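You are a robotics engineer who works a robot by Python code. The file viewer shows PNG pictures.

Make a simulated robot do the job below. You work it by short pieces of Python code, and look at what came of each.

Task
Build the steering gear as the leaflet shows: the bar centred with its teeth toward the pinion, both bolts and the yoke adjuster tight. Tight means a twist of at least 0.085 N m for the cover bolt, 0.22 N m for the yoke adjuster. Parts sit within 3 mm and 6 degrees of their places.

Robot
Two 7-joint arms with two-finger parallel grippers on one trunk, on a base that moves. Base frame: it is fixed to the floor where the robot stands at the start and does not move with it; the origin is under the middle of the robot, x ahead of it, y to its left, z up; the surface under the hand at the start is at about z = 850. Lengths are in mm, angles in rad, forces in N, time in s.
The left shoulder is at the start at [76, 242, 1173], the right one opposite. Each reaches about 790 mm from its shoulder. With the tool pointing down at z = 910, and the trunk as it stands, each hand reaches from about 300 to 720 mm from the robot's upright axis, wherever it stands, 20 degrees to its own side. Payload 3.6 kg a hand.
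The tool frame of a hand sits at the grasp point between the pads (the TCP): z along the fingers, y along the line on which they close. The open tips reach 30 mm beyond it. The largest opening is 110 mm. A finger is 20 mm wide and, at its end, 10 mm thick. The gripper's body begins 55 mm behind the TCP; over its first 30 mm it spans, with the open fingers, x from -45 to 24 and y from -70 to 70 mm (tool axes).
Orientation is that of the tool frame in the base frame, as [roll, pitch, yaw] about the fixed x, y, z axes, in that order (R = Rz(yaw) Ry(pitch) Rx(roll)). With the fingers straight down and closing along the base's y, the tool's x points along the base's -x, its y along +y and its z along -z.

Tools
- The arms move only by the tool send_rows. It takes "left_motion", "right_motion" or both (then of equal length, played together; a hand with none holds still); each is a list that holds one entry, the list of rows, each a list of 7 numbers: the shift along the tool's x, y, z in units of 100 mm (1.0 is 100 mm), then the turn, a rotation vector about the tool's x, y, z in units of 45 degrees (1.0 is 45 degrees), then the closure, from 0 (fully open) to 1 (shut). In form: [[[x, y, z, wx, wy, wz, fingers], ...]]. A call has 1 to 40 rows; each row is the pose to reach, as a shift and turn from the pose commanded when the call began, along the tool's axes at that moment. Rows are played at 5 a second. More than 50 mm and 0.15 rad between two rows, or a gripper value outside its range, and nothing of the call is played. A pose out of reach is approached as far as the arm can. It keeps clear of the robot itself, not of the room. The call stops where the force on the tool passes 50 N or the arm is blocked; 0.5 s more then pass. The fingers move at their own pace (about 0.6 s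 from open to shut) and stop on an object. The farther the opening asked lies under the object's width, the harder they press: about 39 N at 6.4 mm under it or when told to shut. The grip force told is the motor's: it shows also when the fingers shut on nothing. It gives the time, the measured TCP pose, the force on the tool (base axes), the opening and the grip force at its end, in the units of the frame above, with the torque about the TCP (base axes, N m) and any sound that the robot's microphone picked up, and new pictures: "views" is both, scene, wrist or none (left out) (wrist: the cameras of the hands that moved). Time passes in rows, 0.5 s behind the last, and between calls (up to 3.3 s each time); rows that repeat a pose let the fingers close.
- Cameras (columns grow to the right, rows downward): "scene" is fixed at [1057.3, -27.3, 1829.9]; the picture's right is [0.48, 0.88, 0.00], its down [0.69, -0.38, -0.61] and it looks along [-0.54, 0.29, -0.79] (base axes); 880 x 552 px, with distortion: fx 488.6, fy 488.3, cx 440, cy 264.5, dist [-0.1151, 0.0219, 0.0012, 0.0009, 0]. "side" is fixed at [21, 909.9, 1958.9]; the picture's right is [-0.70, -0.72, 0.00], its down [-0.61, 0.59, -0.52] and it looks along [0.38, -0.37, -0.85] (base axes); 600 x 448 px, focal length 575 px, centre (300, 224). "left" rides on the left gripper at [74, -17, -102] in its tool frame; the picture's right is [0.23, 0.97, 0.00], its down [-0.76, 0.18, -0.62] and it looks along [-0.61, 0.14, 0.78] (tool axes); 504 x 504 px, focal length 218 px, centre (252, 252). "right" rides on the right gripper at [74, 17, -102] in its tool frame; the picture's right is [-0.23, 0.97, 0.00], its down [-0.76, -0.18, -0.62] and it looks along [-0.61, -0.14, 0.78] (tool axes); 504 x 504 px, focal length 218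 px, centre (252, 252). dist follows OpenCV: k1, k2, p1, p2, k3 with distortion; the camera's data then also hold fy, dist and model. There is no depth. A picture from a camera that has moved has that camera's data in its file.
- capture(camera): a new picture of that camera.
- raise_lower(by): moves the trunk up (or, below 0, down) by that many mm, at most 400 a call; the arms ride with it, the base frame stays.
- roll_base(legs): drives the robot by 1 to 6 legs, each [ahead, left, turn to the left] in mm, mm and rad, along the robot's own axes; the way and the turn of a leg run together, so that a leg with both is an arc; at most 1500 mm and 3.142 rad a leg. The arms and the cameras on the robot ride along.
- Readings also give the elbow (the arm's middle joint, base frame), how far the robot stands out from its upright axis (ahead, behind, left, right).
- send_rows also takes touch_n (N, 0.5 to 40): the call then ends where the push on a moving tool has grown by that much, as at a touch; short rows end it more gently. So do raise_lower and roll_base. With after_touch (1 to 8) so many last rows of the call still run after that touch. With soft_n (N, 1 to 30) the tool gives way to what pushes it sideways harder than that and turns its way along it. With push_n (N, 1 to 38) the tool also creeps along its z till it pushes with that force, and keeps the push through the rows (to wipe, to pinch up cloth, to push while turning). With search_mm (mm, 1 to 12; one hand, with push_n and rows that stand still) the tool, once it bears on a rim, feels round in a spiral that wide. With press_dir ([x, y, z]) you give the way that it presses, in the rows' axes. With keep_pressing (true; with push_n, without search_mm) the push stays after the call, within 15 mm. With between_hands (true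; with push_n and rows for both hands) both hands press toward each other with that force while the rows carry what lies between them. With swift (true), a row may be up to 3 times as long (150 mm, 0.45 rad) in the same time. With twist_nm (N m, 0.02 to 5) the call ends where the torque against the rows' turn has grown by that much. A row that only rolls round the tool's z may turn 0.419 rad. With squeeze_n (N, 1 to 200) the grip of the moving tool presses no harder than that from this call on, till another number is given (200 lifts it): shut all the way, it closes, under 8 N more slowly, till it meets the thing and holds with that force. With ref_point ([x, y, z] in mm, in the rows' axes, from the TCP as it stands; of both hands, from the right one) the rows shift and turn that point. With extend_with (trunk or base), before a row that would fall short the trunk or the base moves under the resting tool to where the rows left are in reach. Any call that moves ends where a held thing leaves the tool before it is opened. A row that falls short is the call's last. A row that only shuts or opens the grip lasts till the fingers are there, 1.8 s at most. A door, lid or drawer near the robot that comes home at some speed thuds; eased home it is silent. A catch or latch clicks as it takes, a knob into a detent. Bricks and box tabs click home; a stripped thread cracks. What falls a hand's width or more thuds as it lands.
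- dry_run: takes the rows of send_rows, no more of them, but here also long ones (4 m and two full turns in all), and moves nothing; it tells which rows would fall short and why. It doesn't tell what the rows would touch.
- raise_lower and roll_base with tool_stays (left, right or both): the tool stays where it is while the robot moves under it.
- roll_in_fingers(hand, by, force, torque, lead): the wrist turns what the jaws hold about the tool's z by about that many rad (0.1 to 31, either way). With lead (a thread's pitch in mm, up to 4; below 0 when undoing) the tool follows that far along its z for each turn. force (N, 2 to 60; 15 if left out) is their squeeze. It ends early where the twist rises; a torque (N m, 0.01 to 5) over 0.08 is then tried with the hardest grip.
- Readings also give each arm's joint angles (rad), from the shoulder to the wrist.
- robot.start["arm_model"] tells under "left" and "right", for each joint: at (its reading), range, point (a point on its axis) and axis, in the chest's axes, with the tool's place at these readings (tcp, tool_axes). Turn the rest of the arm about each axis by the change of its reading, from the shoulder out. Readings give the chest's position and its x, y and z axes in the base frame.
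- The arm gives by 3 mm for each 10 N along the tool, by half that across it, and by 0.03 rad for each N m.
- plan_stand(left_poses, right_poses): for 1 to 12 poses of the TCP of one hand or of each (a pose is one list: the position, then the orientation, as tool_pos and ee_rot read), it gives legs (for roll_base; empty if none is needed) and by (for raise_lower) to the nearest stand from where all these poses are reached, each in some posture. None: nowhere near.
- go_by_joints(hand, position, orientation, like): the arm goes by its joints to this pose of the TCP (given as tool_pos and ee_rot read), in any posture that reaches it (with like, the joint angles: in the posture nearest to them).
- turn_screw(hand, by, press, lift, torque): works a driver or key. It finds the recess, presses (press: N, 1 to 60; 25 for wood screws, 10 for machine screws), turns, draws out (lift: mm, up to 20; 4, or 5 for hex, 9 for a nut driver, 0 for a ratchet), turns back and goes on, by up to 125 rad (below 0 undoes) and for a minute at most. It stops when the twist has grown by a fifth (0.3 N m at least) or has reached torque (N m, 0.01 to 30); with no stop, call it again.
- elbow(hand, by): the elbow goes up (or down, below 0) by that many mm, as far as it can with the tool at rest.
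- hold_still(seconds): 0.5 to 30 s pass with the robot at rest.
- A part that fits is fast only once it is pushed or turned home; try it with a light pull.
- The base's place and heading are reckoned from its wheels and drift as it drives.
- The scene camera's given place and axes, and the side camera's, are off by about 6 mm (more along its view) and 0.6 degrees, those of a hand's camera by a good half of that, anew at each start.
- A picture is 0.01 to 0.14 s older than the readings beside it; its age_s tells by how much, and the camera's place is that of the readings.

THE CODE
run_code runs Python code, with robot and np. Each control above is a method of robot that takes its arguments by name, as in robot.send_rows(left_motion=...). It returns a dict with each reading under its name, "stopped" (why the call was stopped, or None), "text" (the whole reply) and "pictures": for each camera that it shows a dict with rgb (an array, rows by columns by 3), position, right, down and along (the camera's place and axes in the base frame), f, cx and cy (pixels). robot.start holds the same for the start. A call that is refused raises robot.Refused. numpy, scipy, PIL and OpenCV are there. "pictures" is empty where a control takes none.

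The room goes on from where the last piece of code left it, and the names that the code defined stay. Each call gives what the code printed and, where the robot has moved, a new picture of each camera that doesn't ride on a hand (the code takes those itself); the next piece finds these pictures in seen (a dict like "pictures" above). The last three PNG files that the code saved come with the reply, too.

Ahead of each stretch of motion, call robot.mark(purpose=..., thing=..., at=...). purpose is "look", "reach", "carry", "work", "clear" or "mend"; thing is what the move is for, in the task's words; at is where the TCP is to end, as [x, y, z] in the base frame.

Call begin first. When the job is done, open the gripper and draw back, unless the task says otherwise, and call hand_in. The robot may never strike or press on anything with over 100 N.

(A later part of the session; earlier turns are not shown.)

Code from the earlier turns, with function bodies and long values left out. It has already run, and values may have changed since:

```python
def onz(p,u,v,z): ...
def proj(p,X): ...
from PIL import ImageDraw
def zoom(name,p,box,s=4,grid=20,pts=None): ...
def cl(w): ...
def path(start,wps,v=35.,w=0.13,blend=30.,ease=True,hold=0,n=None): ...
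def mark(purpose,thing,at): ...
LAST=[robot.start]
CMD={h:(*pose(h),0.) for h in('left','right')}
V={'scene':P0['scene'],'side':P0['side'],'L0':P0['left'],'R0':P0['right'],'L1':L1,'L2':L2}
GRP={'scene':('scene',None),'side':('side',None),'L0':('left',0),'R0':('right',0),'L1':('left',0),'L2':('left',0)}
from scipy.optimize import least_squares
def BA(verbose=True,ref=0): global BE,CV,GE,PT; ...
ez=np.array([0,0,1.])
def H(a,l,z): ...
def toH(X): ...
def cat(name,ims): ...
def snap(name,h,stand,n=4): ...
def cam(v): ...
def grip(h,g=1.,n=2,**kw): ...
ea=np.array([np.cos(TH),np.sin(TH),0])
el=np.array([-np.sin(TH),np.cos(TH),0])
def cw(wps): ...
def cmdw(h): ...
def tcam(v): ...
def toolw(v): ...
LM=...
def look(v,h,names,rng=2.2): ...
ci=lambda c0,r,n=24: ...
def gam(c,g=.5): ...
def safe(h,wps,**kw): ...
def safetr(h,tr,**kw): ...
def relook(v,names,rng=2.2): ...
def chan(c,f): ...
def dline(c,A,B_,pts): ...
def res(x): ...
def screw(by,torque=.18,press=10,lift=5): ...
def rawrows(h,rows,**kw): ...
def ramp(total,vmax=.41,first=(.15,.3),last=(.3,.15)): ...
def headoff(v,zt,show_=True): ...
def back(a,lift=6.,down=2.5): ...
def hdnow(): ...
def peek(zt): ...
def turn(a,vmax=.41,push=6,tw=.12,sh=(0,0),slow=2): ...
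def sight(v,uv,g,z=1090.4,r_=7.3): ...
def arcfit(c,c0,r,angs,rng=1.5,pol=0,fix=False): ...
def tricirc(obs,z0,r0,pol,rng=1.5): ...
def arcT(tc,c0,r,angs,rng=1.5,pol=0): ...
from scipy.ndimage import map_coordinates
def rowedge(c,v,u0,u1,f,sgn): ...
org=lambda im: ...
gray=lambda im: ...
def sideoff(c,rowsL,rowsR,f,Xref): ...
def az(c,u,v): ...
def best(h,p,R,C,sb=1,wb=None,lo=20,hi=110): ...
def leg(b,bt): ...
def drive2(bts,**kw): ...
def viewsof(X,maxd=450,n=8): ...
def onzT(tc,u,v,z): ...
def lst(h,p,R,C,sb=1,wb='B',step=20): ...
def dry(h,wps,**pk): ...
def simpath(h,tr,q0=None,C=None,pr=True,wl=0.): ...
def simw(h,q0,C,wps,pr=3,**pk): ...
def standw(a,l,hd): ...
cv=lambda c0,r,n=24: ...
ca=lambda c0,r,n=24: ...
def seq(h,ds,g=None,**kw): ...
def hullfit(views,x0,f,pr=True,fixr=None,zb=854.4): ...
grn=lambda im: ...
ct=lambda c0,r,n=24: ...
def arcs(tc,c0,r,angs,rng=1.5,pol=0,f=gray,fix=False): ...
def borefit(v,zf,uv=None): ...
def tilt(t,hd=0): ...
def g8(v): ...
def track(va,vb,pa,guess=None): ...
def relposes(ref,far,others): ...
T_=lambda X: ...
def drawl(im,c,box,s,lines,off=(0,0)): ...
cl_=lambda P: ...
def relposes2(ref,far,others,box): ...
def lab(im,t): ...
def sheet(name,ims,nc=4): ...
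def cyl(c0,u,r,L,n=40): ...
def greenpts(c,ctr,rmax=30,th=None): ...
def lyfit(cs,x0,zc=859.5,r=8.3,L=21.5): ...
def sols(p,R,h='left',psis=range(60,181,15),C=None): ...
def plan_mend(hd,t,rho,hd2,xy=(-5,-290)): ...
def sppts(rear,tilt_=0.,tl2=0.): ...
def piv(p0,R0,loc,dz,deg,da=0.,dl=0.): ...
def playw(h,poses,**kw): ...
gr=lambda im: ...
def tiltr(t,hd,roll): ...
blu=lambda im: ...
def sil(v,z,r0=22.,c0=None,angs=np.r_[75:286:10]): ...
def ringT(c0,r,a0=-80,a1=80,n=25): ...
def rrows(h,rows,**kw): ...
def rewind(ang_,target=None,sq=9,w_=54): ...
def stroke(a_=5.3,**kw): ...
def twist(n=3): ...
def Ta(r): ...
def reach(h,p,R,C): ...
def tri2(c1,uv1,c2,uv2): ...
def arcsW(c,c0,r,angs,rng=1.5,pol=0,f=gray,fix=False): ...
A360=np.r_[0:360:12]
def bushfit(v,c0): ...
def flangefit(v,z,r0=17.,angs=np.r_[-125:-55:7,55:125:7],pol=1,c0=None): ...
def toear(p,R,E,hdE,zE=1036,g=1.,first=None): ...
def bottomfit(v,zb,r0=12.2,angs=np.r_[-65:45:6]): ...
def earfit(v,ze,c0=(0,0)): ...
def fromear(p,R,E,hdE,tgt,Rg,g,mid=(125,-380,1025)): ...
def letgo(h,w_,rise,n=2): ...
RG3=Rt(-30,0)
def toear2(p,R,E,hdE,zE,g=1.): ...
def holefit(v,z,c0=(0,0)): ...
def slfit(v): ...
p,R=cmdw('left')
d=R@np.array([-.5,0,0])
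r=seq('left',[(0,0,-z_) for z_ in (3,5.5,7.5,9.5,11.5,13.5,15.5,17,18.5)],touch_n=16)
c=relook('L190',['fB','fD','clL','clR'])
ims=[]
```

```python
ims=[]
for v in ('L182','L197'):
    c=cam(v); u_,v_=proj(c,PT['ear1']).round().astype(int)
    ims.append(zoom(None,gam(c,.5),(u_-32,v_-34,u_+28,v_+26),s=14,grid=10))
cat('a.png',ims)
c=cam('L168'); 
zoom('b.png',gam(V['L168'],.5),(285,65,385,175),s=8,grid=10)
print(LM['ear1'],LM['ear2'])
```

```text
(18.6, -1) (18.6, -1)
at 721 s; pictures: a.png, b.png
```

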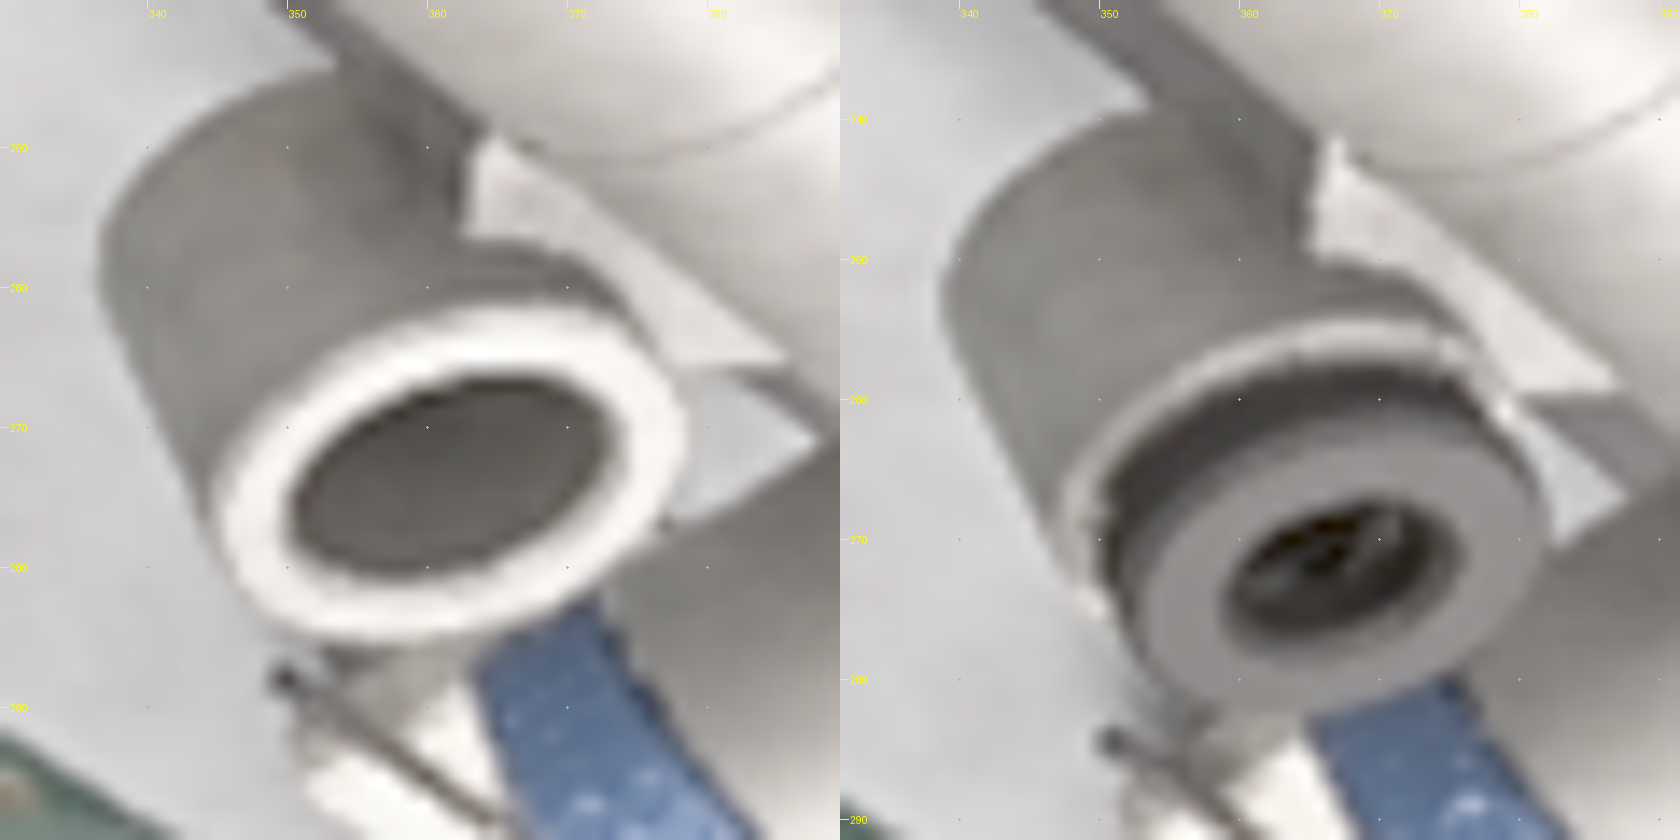

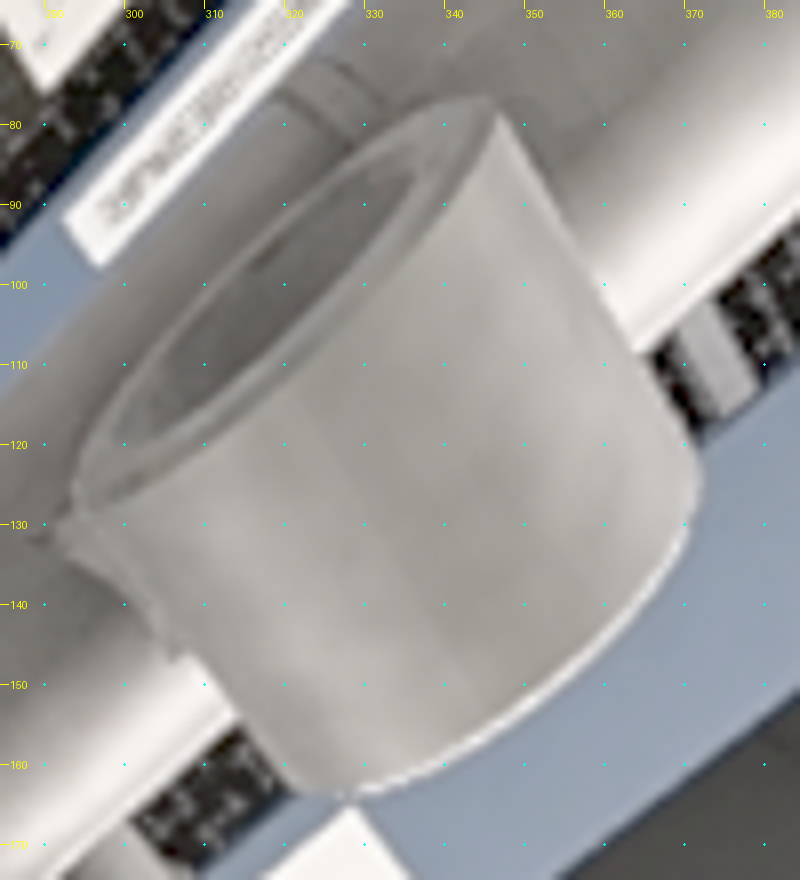

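```python
def edgepts(c,c0,r,angs,rng=1.5,pol=0):
    g=gray(c['rgb'].astype(float)); out=[]; s=np.arange(-rng,rng+.01,.04)
    for t in np.radians(angs):
        e=np.cos(t)*ea+np.sin(t)*el; uv=proj(c,c0+(r+s)[:,None]*e); pr=map_coordinates(g,[uv[:,1],uv[:,0]],order=3); gr=np.gradient(pr); gr=np.abs(gr) if pol==0 else gr*pol
        out.append(uv[np.argmax(gr)])
    return np.array(out)
def radial(c,uv,ctr,z): return np.array([np.linalg.norm(toH(onz(c,*q_,z))[:2]-ctr) for q_ in uv])
def zfit(c,uv,ctr,z0,r0):
    s=least_squares(lambda x:radial(c,uv,ctr,x[0])-x[1],[z0,r0],loss='soft_l1',f_scale=.2); return s.x.round(2),np.std(s.fun).round(2)
def cfit(c,uv,z,x0):
    s=least_squares(lambda x:radial(c,uv,x[:2],z)-x[2],x0,loss='soft_l1',f_scale=.2); return s.x.round(2),np.std(s.fun).round(2)
c=cam('L182'); print('cam',toH(c['position']).round())
E1=H(-60.7,75.3,959.7)
o=edgepts(c,E1,18.4,np.r_[0:360:10],2.,-1); i_=edgepts(c,E1,13,np.r_[0:360:10],2.,1)
print('L182 outer',cfit(c,o,959.7,[-60.7,75.3,18.5]),'inner',cfit(c,i_,959.7,[-60.7,75.3,13]))
near=np.r_[0:170:8]
o=edgepts(c,E1,18.4,near,2.,-1); k1=least_squares(lambda x:radial(c,o,x,959.7)-18.6,[-60.7,75.3],loss='soft_l1',f_scale=.2).x; print('near arc centre',k1)
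c2=cam('L197'); o=edgepts(c2,E1,18.4,near,1.8,-1); k2=least_squares(lambda x:radial(c2,o,x,959.7)-18.6,[-60.7,75.3],loss='soft_l1',f_scale=.2).x; print('near arc centre',k2)
ctr=cfit(c,i_,959.7,[-60.7,75.3,13])[0][:2]+k2-k1
for z0 in (967,969):
    t_=edgepts(c2,H(*ctr,z0),9.7,np.r_[0:360:10],1.6,1); t2=edgepts(c2,H(*ctr,z0),15.6,near,1.5,-1)
    print(z0,'hole',zfit(c2,t_,ctr,z0,9.7),'flat edge',zfit(c2,t2,ctr,z0,15.6))
ims=[]
for z0 in (967,969.5): ims.append(zoom(None,gam(c2,.5),(340,245,390,290),s=16,grid=0,pts=proj(c2,np.vstack([ci(H(*ctr,z0),15.6,30),ci(H(*ctr,z0),9.7,20),ci(H(*k2,959.7),18.6,30)]))))
cat('a.png',ims)
```

```text
cam [   2.  285. 1138.]
L182 outer (array([-61.73,  74.54,  18.22]), np.float64(0.72)) inner (array([-61.38,  75.56,  12.81]), np.float64(0.69))
near arc centre [-60.83  75.  ]
near arc centre [-61.21  74.99]
967 hole (array([967.78,   9.75]), np.float64(0.83)) flat edge (array([967.14,  14.94]), np.float64(0.59))
969 hole (array([970.12,   9.26]), np.float64(0.97)) flat edge (array([969.53,  14.86]), np.float64(1.09))
at 721 s; pictures: a.png
```

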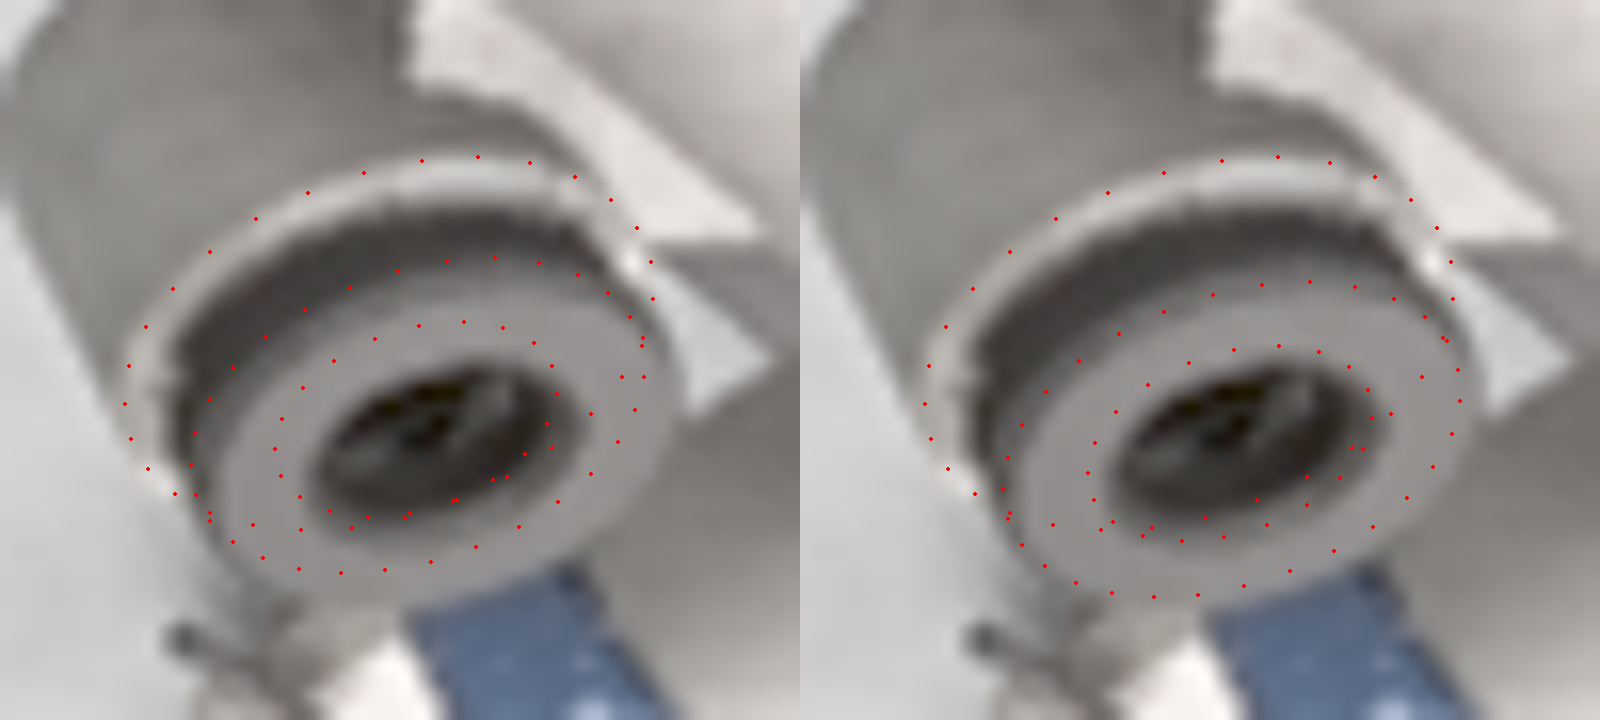

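```python
cand=[]
for v in V:
    if v[0] not in 'LR' or v not in GRP: continue
    try: n_=int(''.join(ch for ch in v[1:] if ch.isdigit()))
    except: continue
    if v[0]=='L' and n_>180: continue
    try: c=cam(v)
    except Exception as e: continue
    for nm,P_ in (('bb1',H(70,-686.4,888)),('bb2',H(212,-637,888))):
        d=P_-c['position']; D_=np.linalg.norm(d)
        if d@c['along']<.45*D_: continue
        uv=proj(c,P_)
        if 15<uv[0]<490 and 15<uv[1]<(265 if 90<uv[0]<420 else 300):
            elv=np.degrees(np.arcsin(-d[2]/D_)); cosang=(d@c['along'])/D_
            cand.append((round(218/D_/cosang*np.cos(np.radians(elv)),2),round(elv),round(D_),v,nm,uv.round()))
cand.sort(key=lambda x:-x[0]); 
for x in cand[:12]: print(x)
low=sorted([x for x in cand if x[1]<40],key=lambda x:-x[0])[:8]; print(low)
ims=[lab(zoom(None,gam(V[x[3]],.5),(int(x[5][0])-25,int(x[5][1])-25,int(x[5][0])+25,int(x[5][1])+25),s=8,grid=0),'%s %s e%d'%(x[3],x[4],x[1])) for x in (cand[:4]+low)]
sheet('a.png',ims)
```

```text
(np.float64(1.16), 55, 156, 'R9', 'bb2', array([340.,  44.]))
(np.float64(1.09), 56, 198, 'L111', 'bb2', array([41., 22.]))
(np.float64(1.08), 46, 247, 'R14', 'bb1', array([477.,  34.]))
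(np.float64(0.98), 48, 165, 'L103', 'bb2', array([146., 235.]))
(np.float64(0.97), 49, 163, 'L102', 'bb2', array([151., 235.]))
(np.float64(0.93), 61, 133, 'R85', 'bb2', array([148., 167.]))
(np.float64(0.76), 46, 208, 'R84', 'bb1', array([324., 255.]))
(np.float64(0.71), 60, 153, 'L180', 'bb2', array([251., 217.]))
(np.float64(0.7), 48, 218, 'R86', 'bb1', array([318., 249.]))
(np.float64(0.68), 71, 126, 'L115', 'bb1', array([329., 119.]))
(np.float64(0.65), 70, 133, 'R73', 'bb2', array([324., 143.]))
(np.float64(0.64), 72, 127, 'L114', 'bb1', array([327., 117.]))
[(np.float64(0.39), 11, 781, 'L105', 'bb2', array([471., 217.])), (np.float64(0.38), 19, 794, 'L36', 'bb2', array([202.,  20.])), (np.float64(0.38), 19, 794, 'L37', 'bb2', array([202.,  20.])), (np.float64(0.37), 20, 789, 'L36', 'bb1', array([262.,  29.])), (np.float64(0.37), 20, 789, 'L37', 'bb1', array([262.,  28.])), (np.float64(0.37), 19, 796, 'L71', 'bb2', array([202.,  35.])), (np.float64(0.36), 32, 726, 'L0', 'bb2', array([ 28., 257.])), (np.float64(0.36), 19, 791, 'L71', 'bb1', array([260.,  42.]))]
at 721 s; pictures: a.png
```

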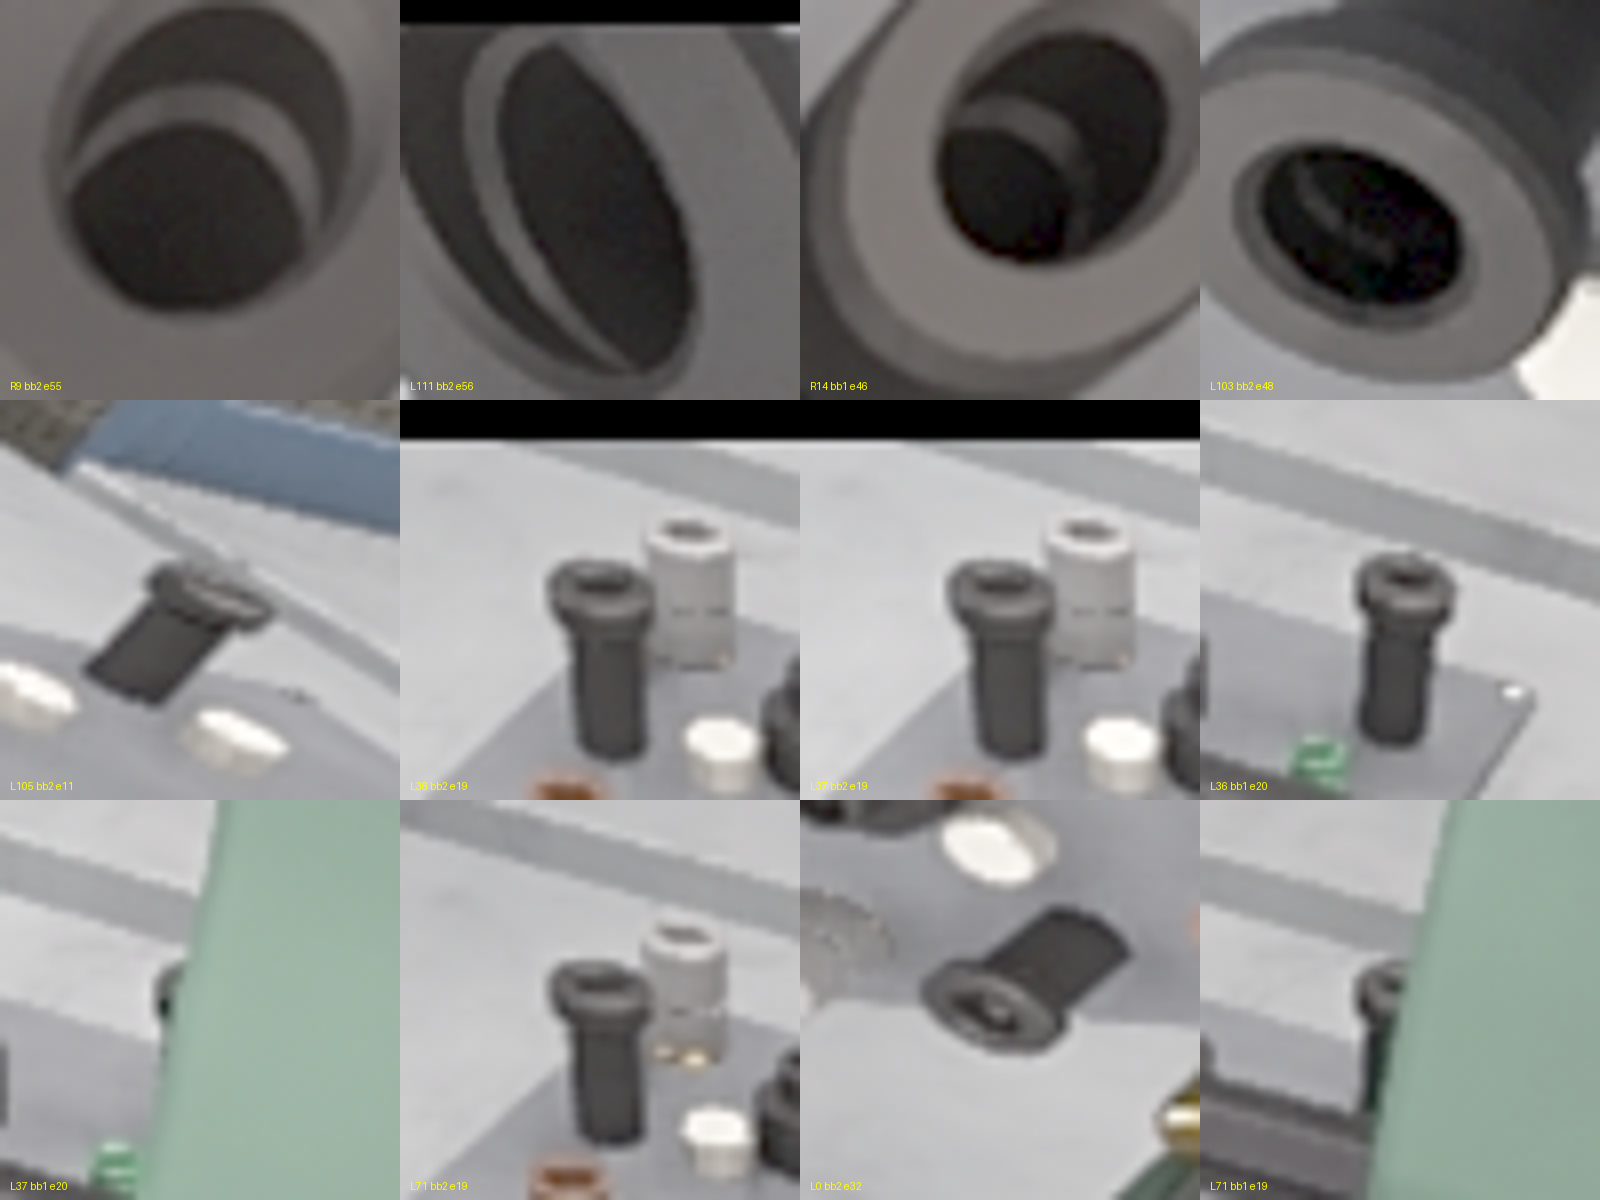

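```python
ims=[]
for v,nm,c0 in (('L103','bb2',(212,-637)),('R14','bb1',(70,-686.4)),('R85','bb2',(212,-637))):
    c=cam(v); a=arcsW(c,H(*c0,891.8),9.7,A360,2.5,1); a=arcsW(c,a[0],a[1],A360,.8,1); b=arcsW(c,a[0],15.6,A360,1.,-1); print(v,toH(a[0]).round(1),a[1:],toH(b[0]).round(1),b[1:])
    P0=(a[0]+b[0])/2; u_,v_=proj(c,P0-6*ez).round().astype(int); S_=50
    im=zoom(None,gam(c,.4),(u_-S_,v_-S_,u_+S_,v_+S_),s=6,grid=0); d=ImageDraw.Draw(im)
    for (r_,dz,col) in ((15.6,0,(255,0,0)),(17.1,-5.5,(0,255,0)),(17.1,-8,(0,128,255)),(12.2,-36.5,(255,255,0))):
        for q_ in proj(c,ci(P0+dz*ez,r_,40)):
            x_=(q_[0]-u_+S_+.5)*6;y_=(q_[1]-v_+S_+.5)*6; d.ellipse([x_-1.3,y_-1.3,x_+1.3,y_+1.3],fill=col)
    ims.append(im)
cat('a.png',ims)
```

```text
L103 [ 211.1 -633.7  891.8] (np.float64(9.81), np.float64(0.14)) [ 211.2 -633.8  891.8] (np.float64(15.89), np.float64(0.6))
R14 [  70.2 -687.1  891.8] (np.float64(8.23), np.float64(0.41)) [  70.4 -687.3  891.8] (np.float64(14.82), np.float64(0.47))
R85 [ 211.9 -635.   891.8] (np.float64(9.86), np.float64(0.26)) [ 212.  -635.4  891.8] (np.float64(15.62), np.float64(0.2))
at 721 s; pictures: a.png
```

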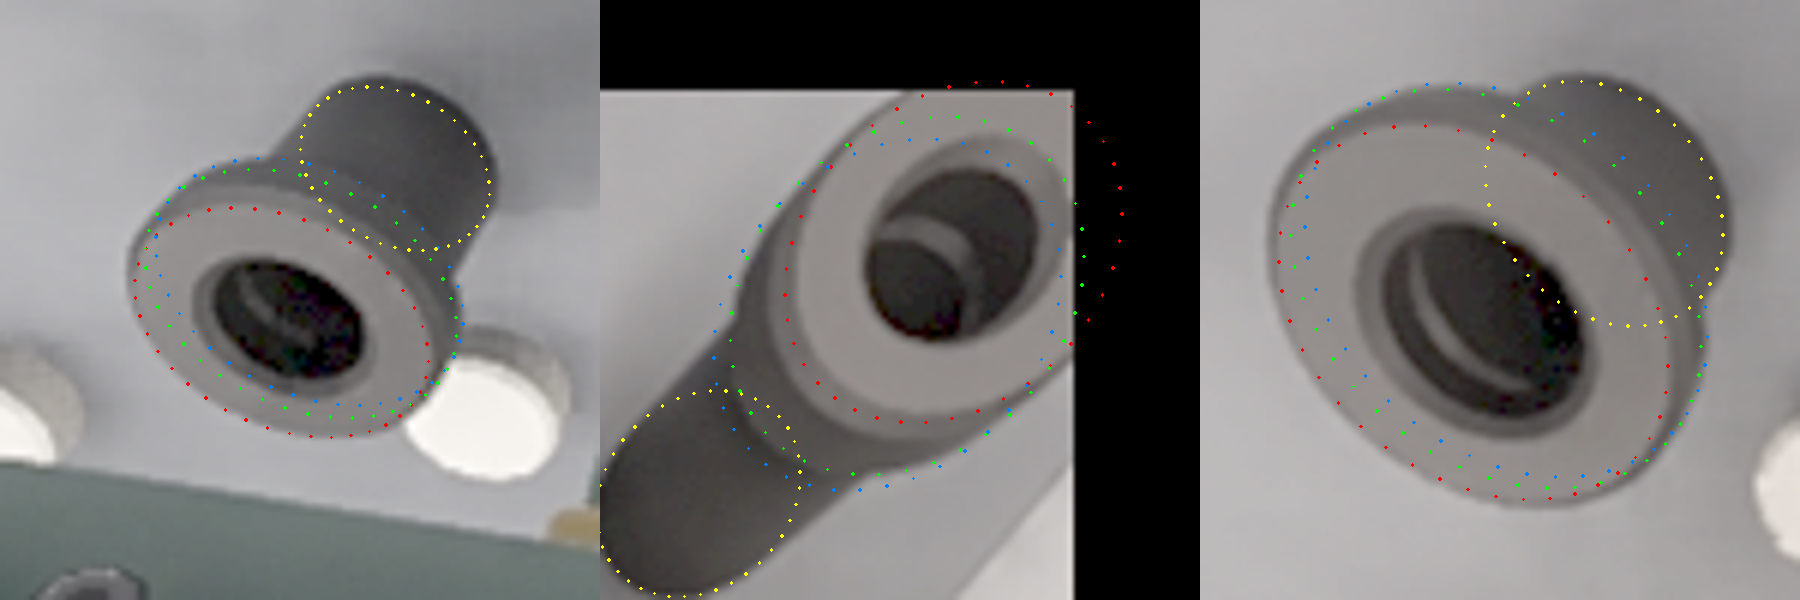

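```python
p,R=cmdw('left'); g=cl(36)
mark('clear','steel sleeve',p+18*ez)
r=playw('left',[(p+6*ez,R,1.),(p+18*ez,R,g),(p+22*ez,R,g)],squeeze_n=200)
snap('L202','left',6)
p,R=cmdw('left')
wps=fromear(p-20*ez,R,(-60,238),25,H(-98.3,-698.6,941),RG3,g,mid=(100,-350,1025))
d_=dry('left',wps+[(H(-98.3,-698.6,918),RG3,g)],v=38,w=.13,blend=30); print(d_)
if 'every row' in d_[1]:
    mark('reach','steel sleeve',H(-98.3,-698.6,919))
    r=safe('left',wps,v=38,w=.13,blend=30)
    c=look('L203','left',['sC','tC','tD','p4','p5']); pt,Rr=toolw('L203'); zt=pt[2]-896.; print(zt,Rr.T@(H(-98.5,-698.6,896)-pt),bottomfit('L203',zt+40.6,7.6,np.r_[-65:45:8]))
    cat('a.png',[zoom(None,gam(V[v],.6),(210,160,295,245),s=9,grid=10) for v in ('L202','L203')])
```

```text
t 722.2 stopped: None
  left [ 324.4  783.5 1024.1] F [-0.1, -0.3, -0.1] mean None T [0.0, -0.02, -0.02] w 36.3 gf 0.1 q [1.651, 2.103, -1.454, 0.815, -2.241, 1.998, -1.014]
   H cmd [ -58.73  241.05 1023.19] meas [ -59.56  242.43 1024.1 ] F(a,l,z) [-0.14 -0.29 -0.1 ] T [-0.   -0.02 -0.02]
(32, 'every row is in reach')
t 729.0 stopped: None
  left [ 379.  -156.8  947.4] F [0.5, 0.7, 0.4] mean None T [0.01, -0.01, 0.04] w 36.3 gf 0.0 q [1.552, 0.136, -1.539, 1.712, -2.372, 1.953, 0.915]
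   H cmd [ -98.55 -699.07  947.43] meas [ -98.71 -698.64  947.4 ] F(a,l,z) [0.58 0.63 0.4 ] T [ 0.01 -0.01  0.04]
L203 reg [-0.15  0.6  -0.28 -0.03  0.01 -0.05] {'tC': 0.1, 'tD': 0.2, 'p4': 0.1, 'p5': 0.1} tool [ -98.48 -698.89  947.2 ]
51.19598185766904 [-0.28 -0.37 51.19] (array([-0.36, -0.49, 91.8 ]), np.float64(7.6), np.float64(0.1))
at 729 s; pictures: scene, side, a.png
```

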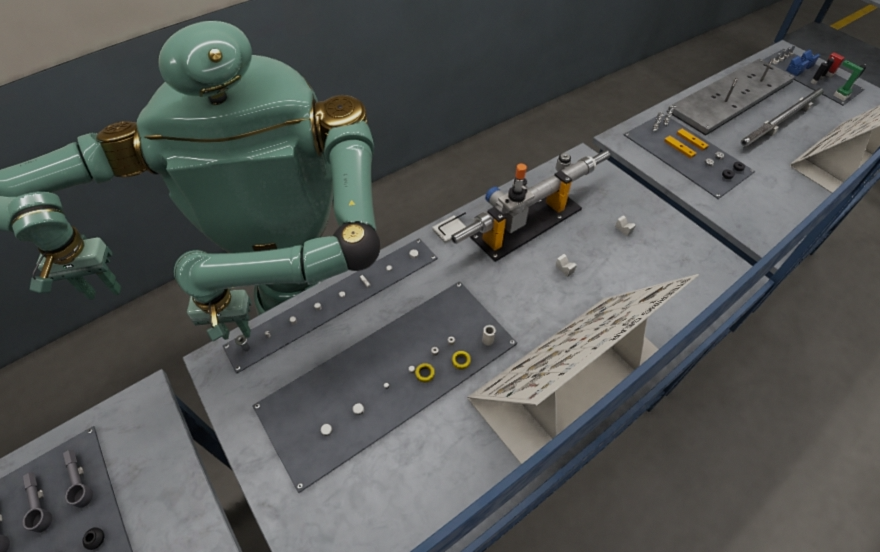

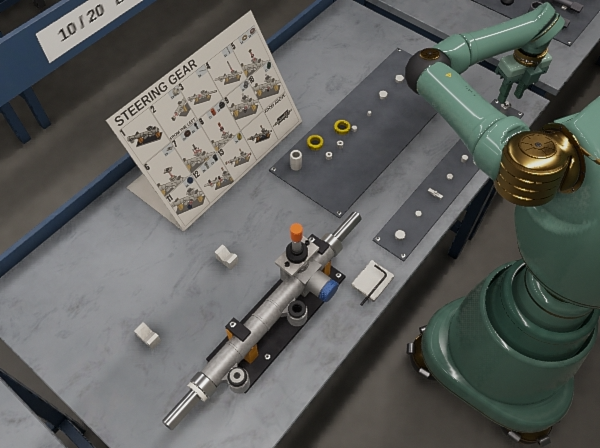

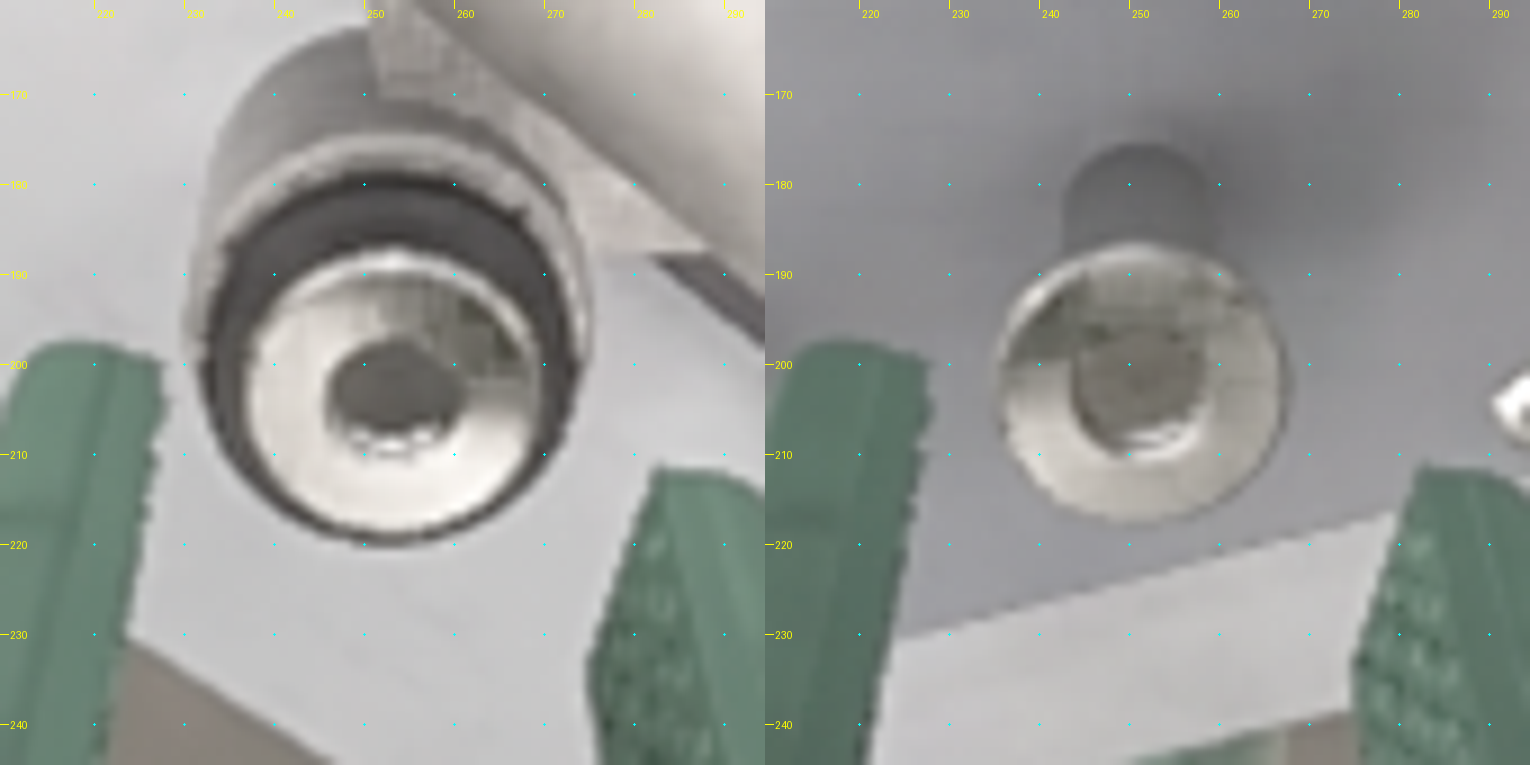

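```python
t_=LAST[0]['text']; print(t_[:260]); print(t_[-520:])
p,R=cmdw('left'); d=R@np.array([0,-.6,27.8])
print(dry('left',[(p+d,R,cl(33))],v=11,w=.1))
```

```text
time_s: 729.0
left_tool_pos: [379.0, -156.8, 947.4]
left_ee_rot: [3.139, -0.003, -0.419]
left_force: [0.5, 0.7, 0.4]
left_torque: [0.01, -0.01, 0.04]
left_width: 36.3
left_finger_force: 0.0
left_joint angles: [1.552, 0.136, -1.539, 1.712, -2.372, 1.953, 0.915]
 0.4, -0.3]
right_torque: [0.01, 0.02, -0.03]
right_width: 41.7
right_finger_force: 0.0
right_joint angles: [1.965, 1.082, -1.471, 2.204, 2.621, -2.182, -1.302]
right_elbow: [38.9, -524.0, 1228.0]
left joints allow a turn about the tool's z of: [4.189, -2.443]
trunk travel left (down, up): [-300.0, 463.0]
robot x, y, heading: [13.1, 35.4, -0.397]
stands out: [512.0, 312.0, 312.0, 568.0]
chest position: [62.9, 13.7, 1185.9]
chest axes: [[0.9108, -0.3856, -0.1474], [0.3898, 0.9209, 0.0001], [0.1357, -0.0575, 0.9891]]
(5, 'every row is in reach')
at 729 s; pictures: scene, side
```

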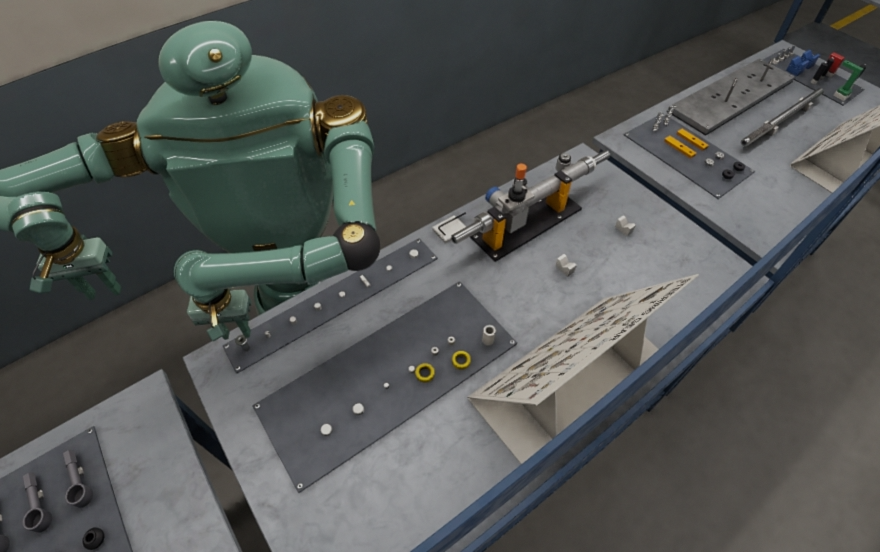

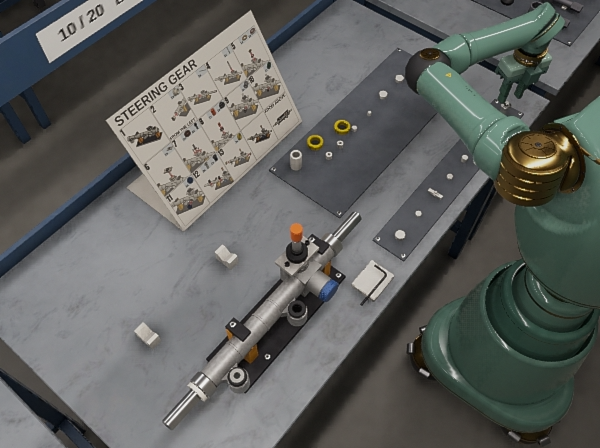

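```python
tr=path(CMD['left'],cw([(p+d,R,cl(33))]),v=11,w=.1)
r=safetr('left',tr,touch_n=4)
c=look('L204','left',['sC','tC','tD','p4','p5']); pt,Rr=toolw('L204'); zt=pt[2]-896.; print(zt,Rr.T@(H(-98.5,-698.6,896)-pt),bottomfit('L204',zt+40.6,7.6,np.r_[-65:45:8]))
if not r['stopped'] and 21<zt<25:
    r=grip('left',1.,n=4,squeeze_n=24)
snap('L205','left',6); print(bottomfit('L205',zt+40.6,7.6,np.r_[-65:45:8]))
cat('a.png',[zoom(None,gam(V[v],.7),(210,175,295,255),s=9,grid=10) for v in ('L196','L205')])
```

```text
t 730.6 stopped: None
  left [ 379.8 -155.8  919.8] F [-0.1, -0.1, -0.9] mean None T [-0.05, 0.0, 0.0] w 33.4 gf 0.1 q [1.501, 0.136, -1.569, 1.691, -2.402, 1.906, 0.923]
   H cmd [ -98.22 -698.64  919.63] meas [ -97.82 -697.73  919.8 ] F(a,l,z) [-0.11 -0.09 -0.9 ] T [-0.05  0.01  0.  ]
L204 reg [ 0.7  -0.52 -0.27 -0.05 -0.03  0.12] {'tC': 0.4, 'tD': 0.5, 'p5': 0.1} tool [ -97.36 -698.12  920.02]
24.0194441311869 [-0.84  0.94 24.02] (array([-0.91,  0.51, 64.62]), np.float64(7.6), np.float64(0.13))
t 731.9 stopped: None
  left [ 379.3 -155.7  919.8] F [0.4, -0.1, 0.5] mean [0.07, -0.03, 0.16] T [0.0, -0.03, 0.03] w 23.3 gf 22.3 q [1.503, 0.138, -1.571, 1.698, -2.407, 1.904, 0.929]
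(array([-1.8 ,  0.57, 64.62]), np.float64(7.6), np.float64(0.14))
at 732 s; pictures: scene, side, a.png
```

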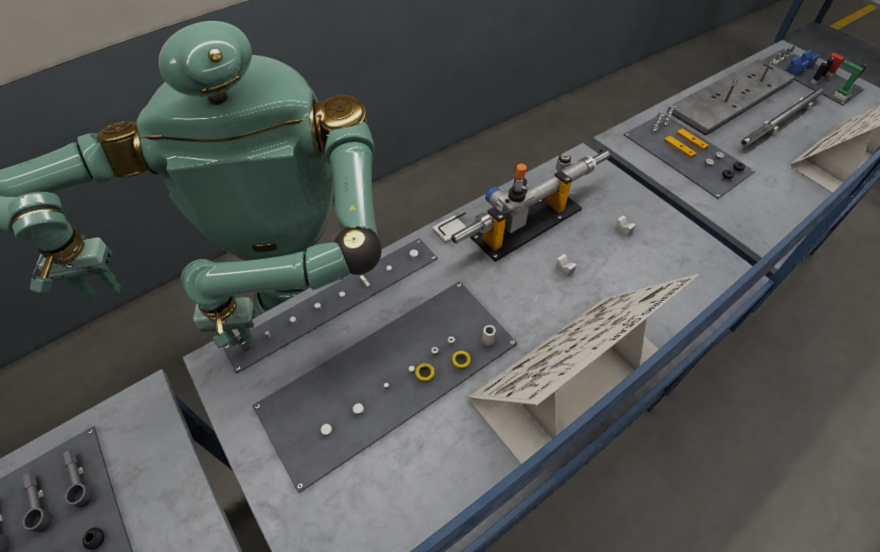

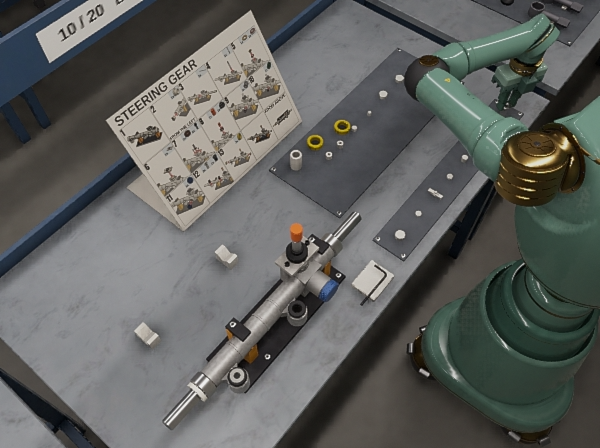

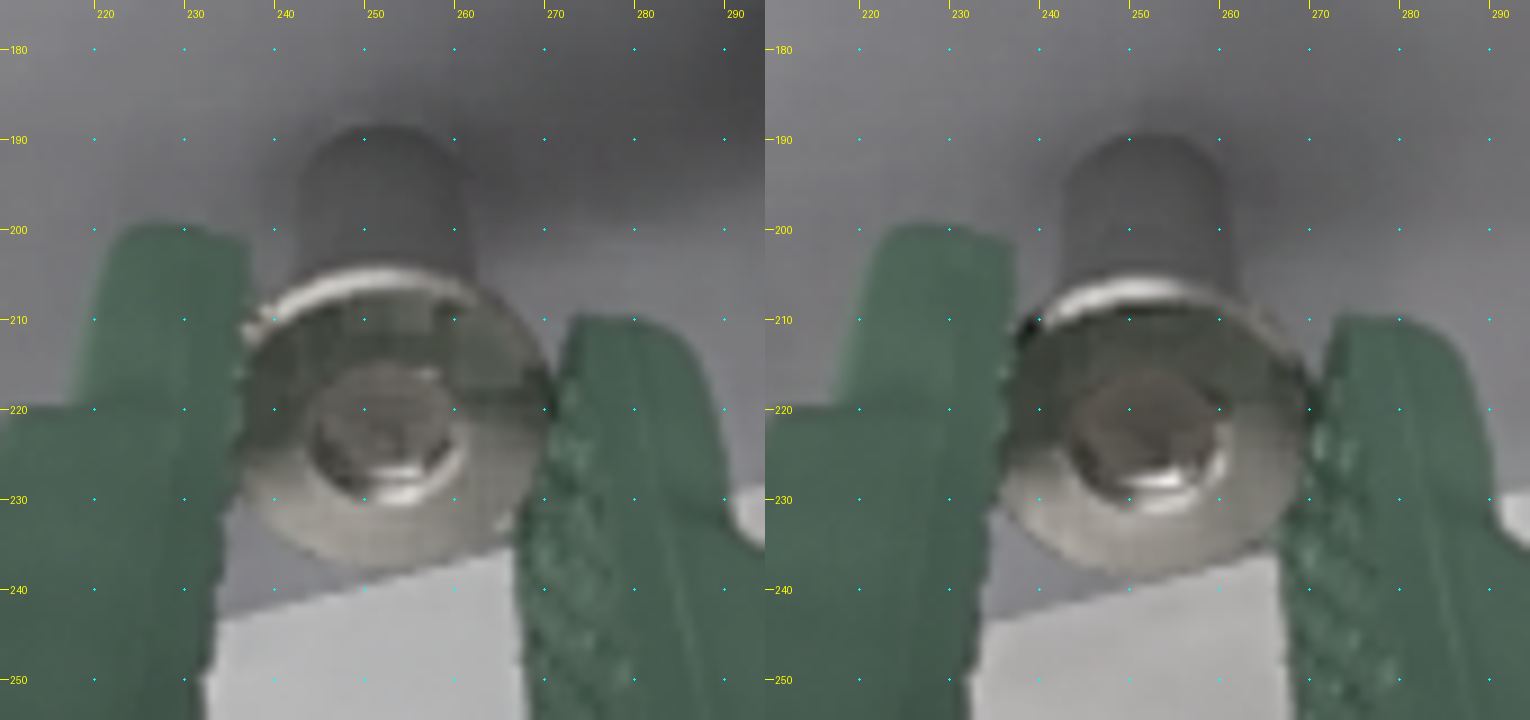

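```python
import inspect
print(toH(cmdw('left')[0]) if True else '')
```

```text
[ -98.22 -698.64  919.63]
at 732 s; pictures: none, as the robot has not moved
```

```python
p,R=cmdw('left')
E=(-60.4,76.5)
wps=toear2(p,R,E,-10,1046)
for w in wps: print(toH(w[0]).round(1), w[2])
print(dry('left',wps,v=35,w=.13,blend=35))
print(CMD['left'][2])
```

```text
[ -98.2 -698.6  964.6] 1.0
[ 100. -350. 1030.] 1.0
[  85.  -40. 1066.] 1.0
[  25.   85. 1062.] 1.0
[ -60.4   76.5 1060. ] 1.0
[ -60.4   76.5 1046. ] 1.0
(31, 'every row is in reach')
1.0
at 732 s; pictures: scene, side
```

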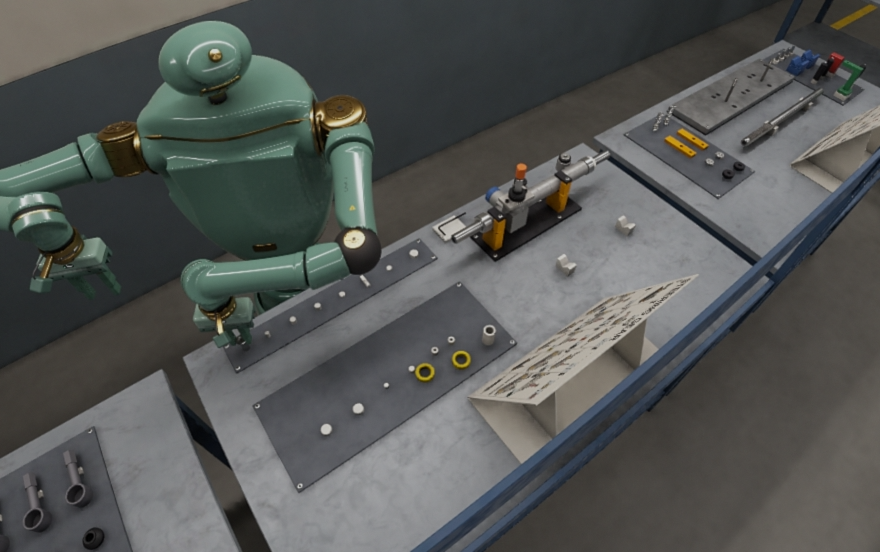

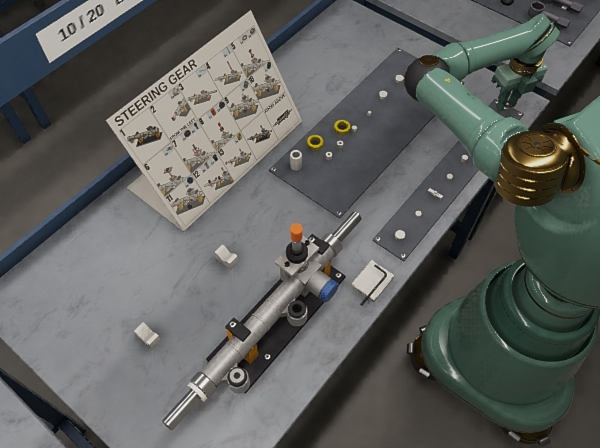

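```python
mark('carry','steel sleeve',H(-60.4,76.5,1000))
r=safe('left',wps,v=35,w=.13,blend=35)
v='L206'; c=look(v,'left',['fB','fD','clL','clR'])
pt,Rr=toolw(v); print('true tool',toH(pt))
e_=Rr.T@(H(-60.6,75.2,959.3)-pt); print('pred ear in tool',e_)
f=earfit(v,pt[2]-959.3,e_[:2]); print('ear',f[0],f[1:3] if len(f)>1 else '')
s=slfit(v); print('sl',s[0])
from PIL import Image
Image.fromarray(c['rgb']).resize((1008,1008),Image.BICUBIC).save('a.png')
```

```text
t 738.6 stopped: None
  left [ 345.8  618.9 1046. ] F [0.2, 0.2, 0.2] mean None T [-0.01, 0.04, -0.02] w 23.3 gf 22.6 q [1.709, 2.391, -1.41, 1.754, -2.267, 2.129, -1.051]
   H cmd [ -60.4   76.5 1046. ] meas [ -54.63   76.51 1046.  ] F(a,l,z) [0.22 0.17 0.2 ] T [-0.01  0.04 -0.02]
L206 reg [ 0.44 -1.47  0.71  0.09  0.04  0.05] {'fB': 0.3, 'fD': 0.9, 'clL': 0.2, 'clR': 0.5} tool [ -56.09   75.25 1046.38]
true tool [ -56.09   75.25 1046.38]
pred ear in tool [-4.59  0.82 87.07]
ear [-4.58  1.1  87.08] (np.float64(18.3), np.float64(0.46))
sl [-0.47 -0.4  64.  ]
at 739 s; pictures: scene, side, a.png
```

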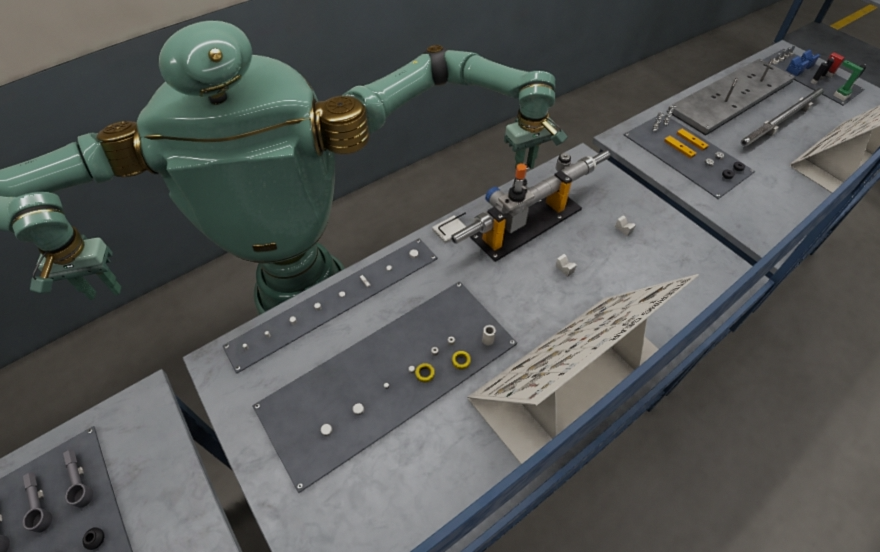

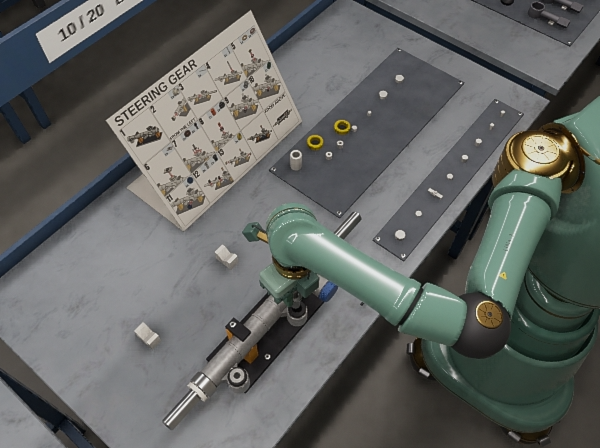

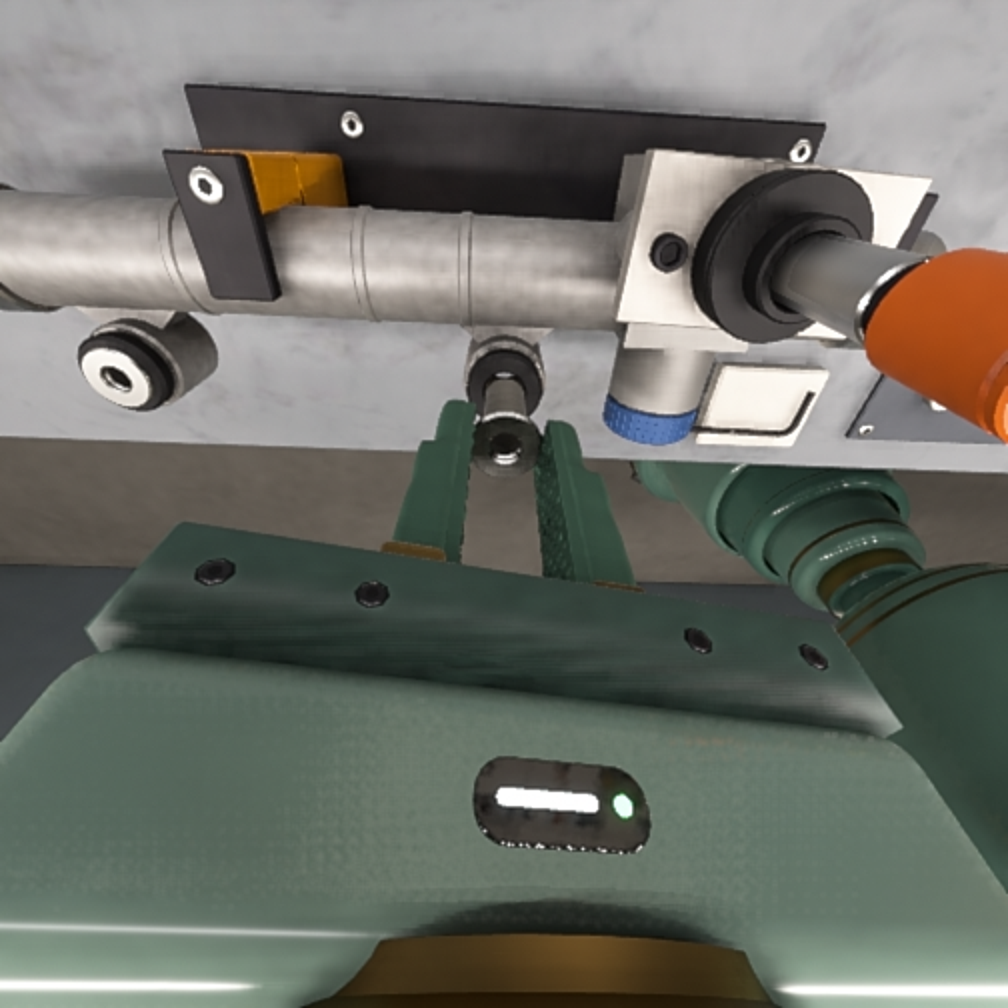

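```python
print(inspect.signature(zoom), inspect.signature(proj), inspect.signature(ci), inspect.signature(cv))
r=robot.capture(camera='left'); print(r['text'][:900])
rg=np.array(robot.start['arm_model']['left']['range']); print(rg)
```

```text
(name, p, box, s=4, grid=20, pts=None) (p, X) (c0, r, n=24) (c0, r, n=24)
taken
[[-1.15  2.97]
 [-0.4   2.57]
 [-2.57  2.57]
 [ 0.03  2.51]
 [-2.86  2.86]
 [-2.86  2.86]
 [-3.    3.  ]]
at 739 s; pictures: none, as the robot has not moved
```

```python
print({k:v for k,v in r.items() if k not in('pictures','text')})
tc=tcam('L206')
pts=np.r_[proj(tc,ringT([-1.5,.5,65.6],8,-100,100)),proj(tc,ringT([-4.58,1.1,76.7],8,0,360,30)),proj(tc,ringT([-4.58,1.1,76.7],15,0,360,30))]
zoom('a.png',cam('L206'),(222,150,284,250),s=10,grid=0,pts=pts)
```

```text
{'stopped': None, 'taken': ''}
at 739 s; pictures: a.png
```

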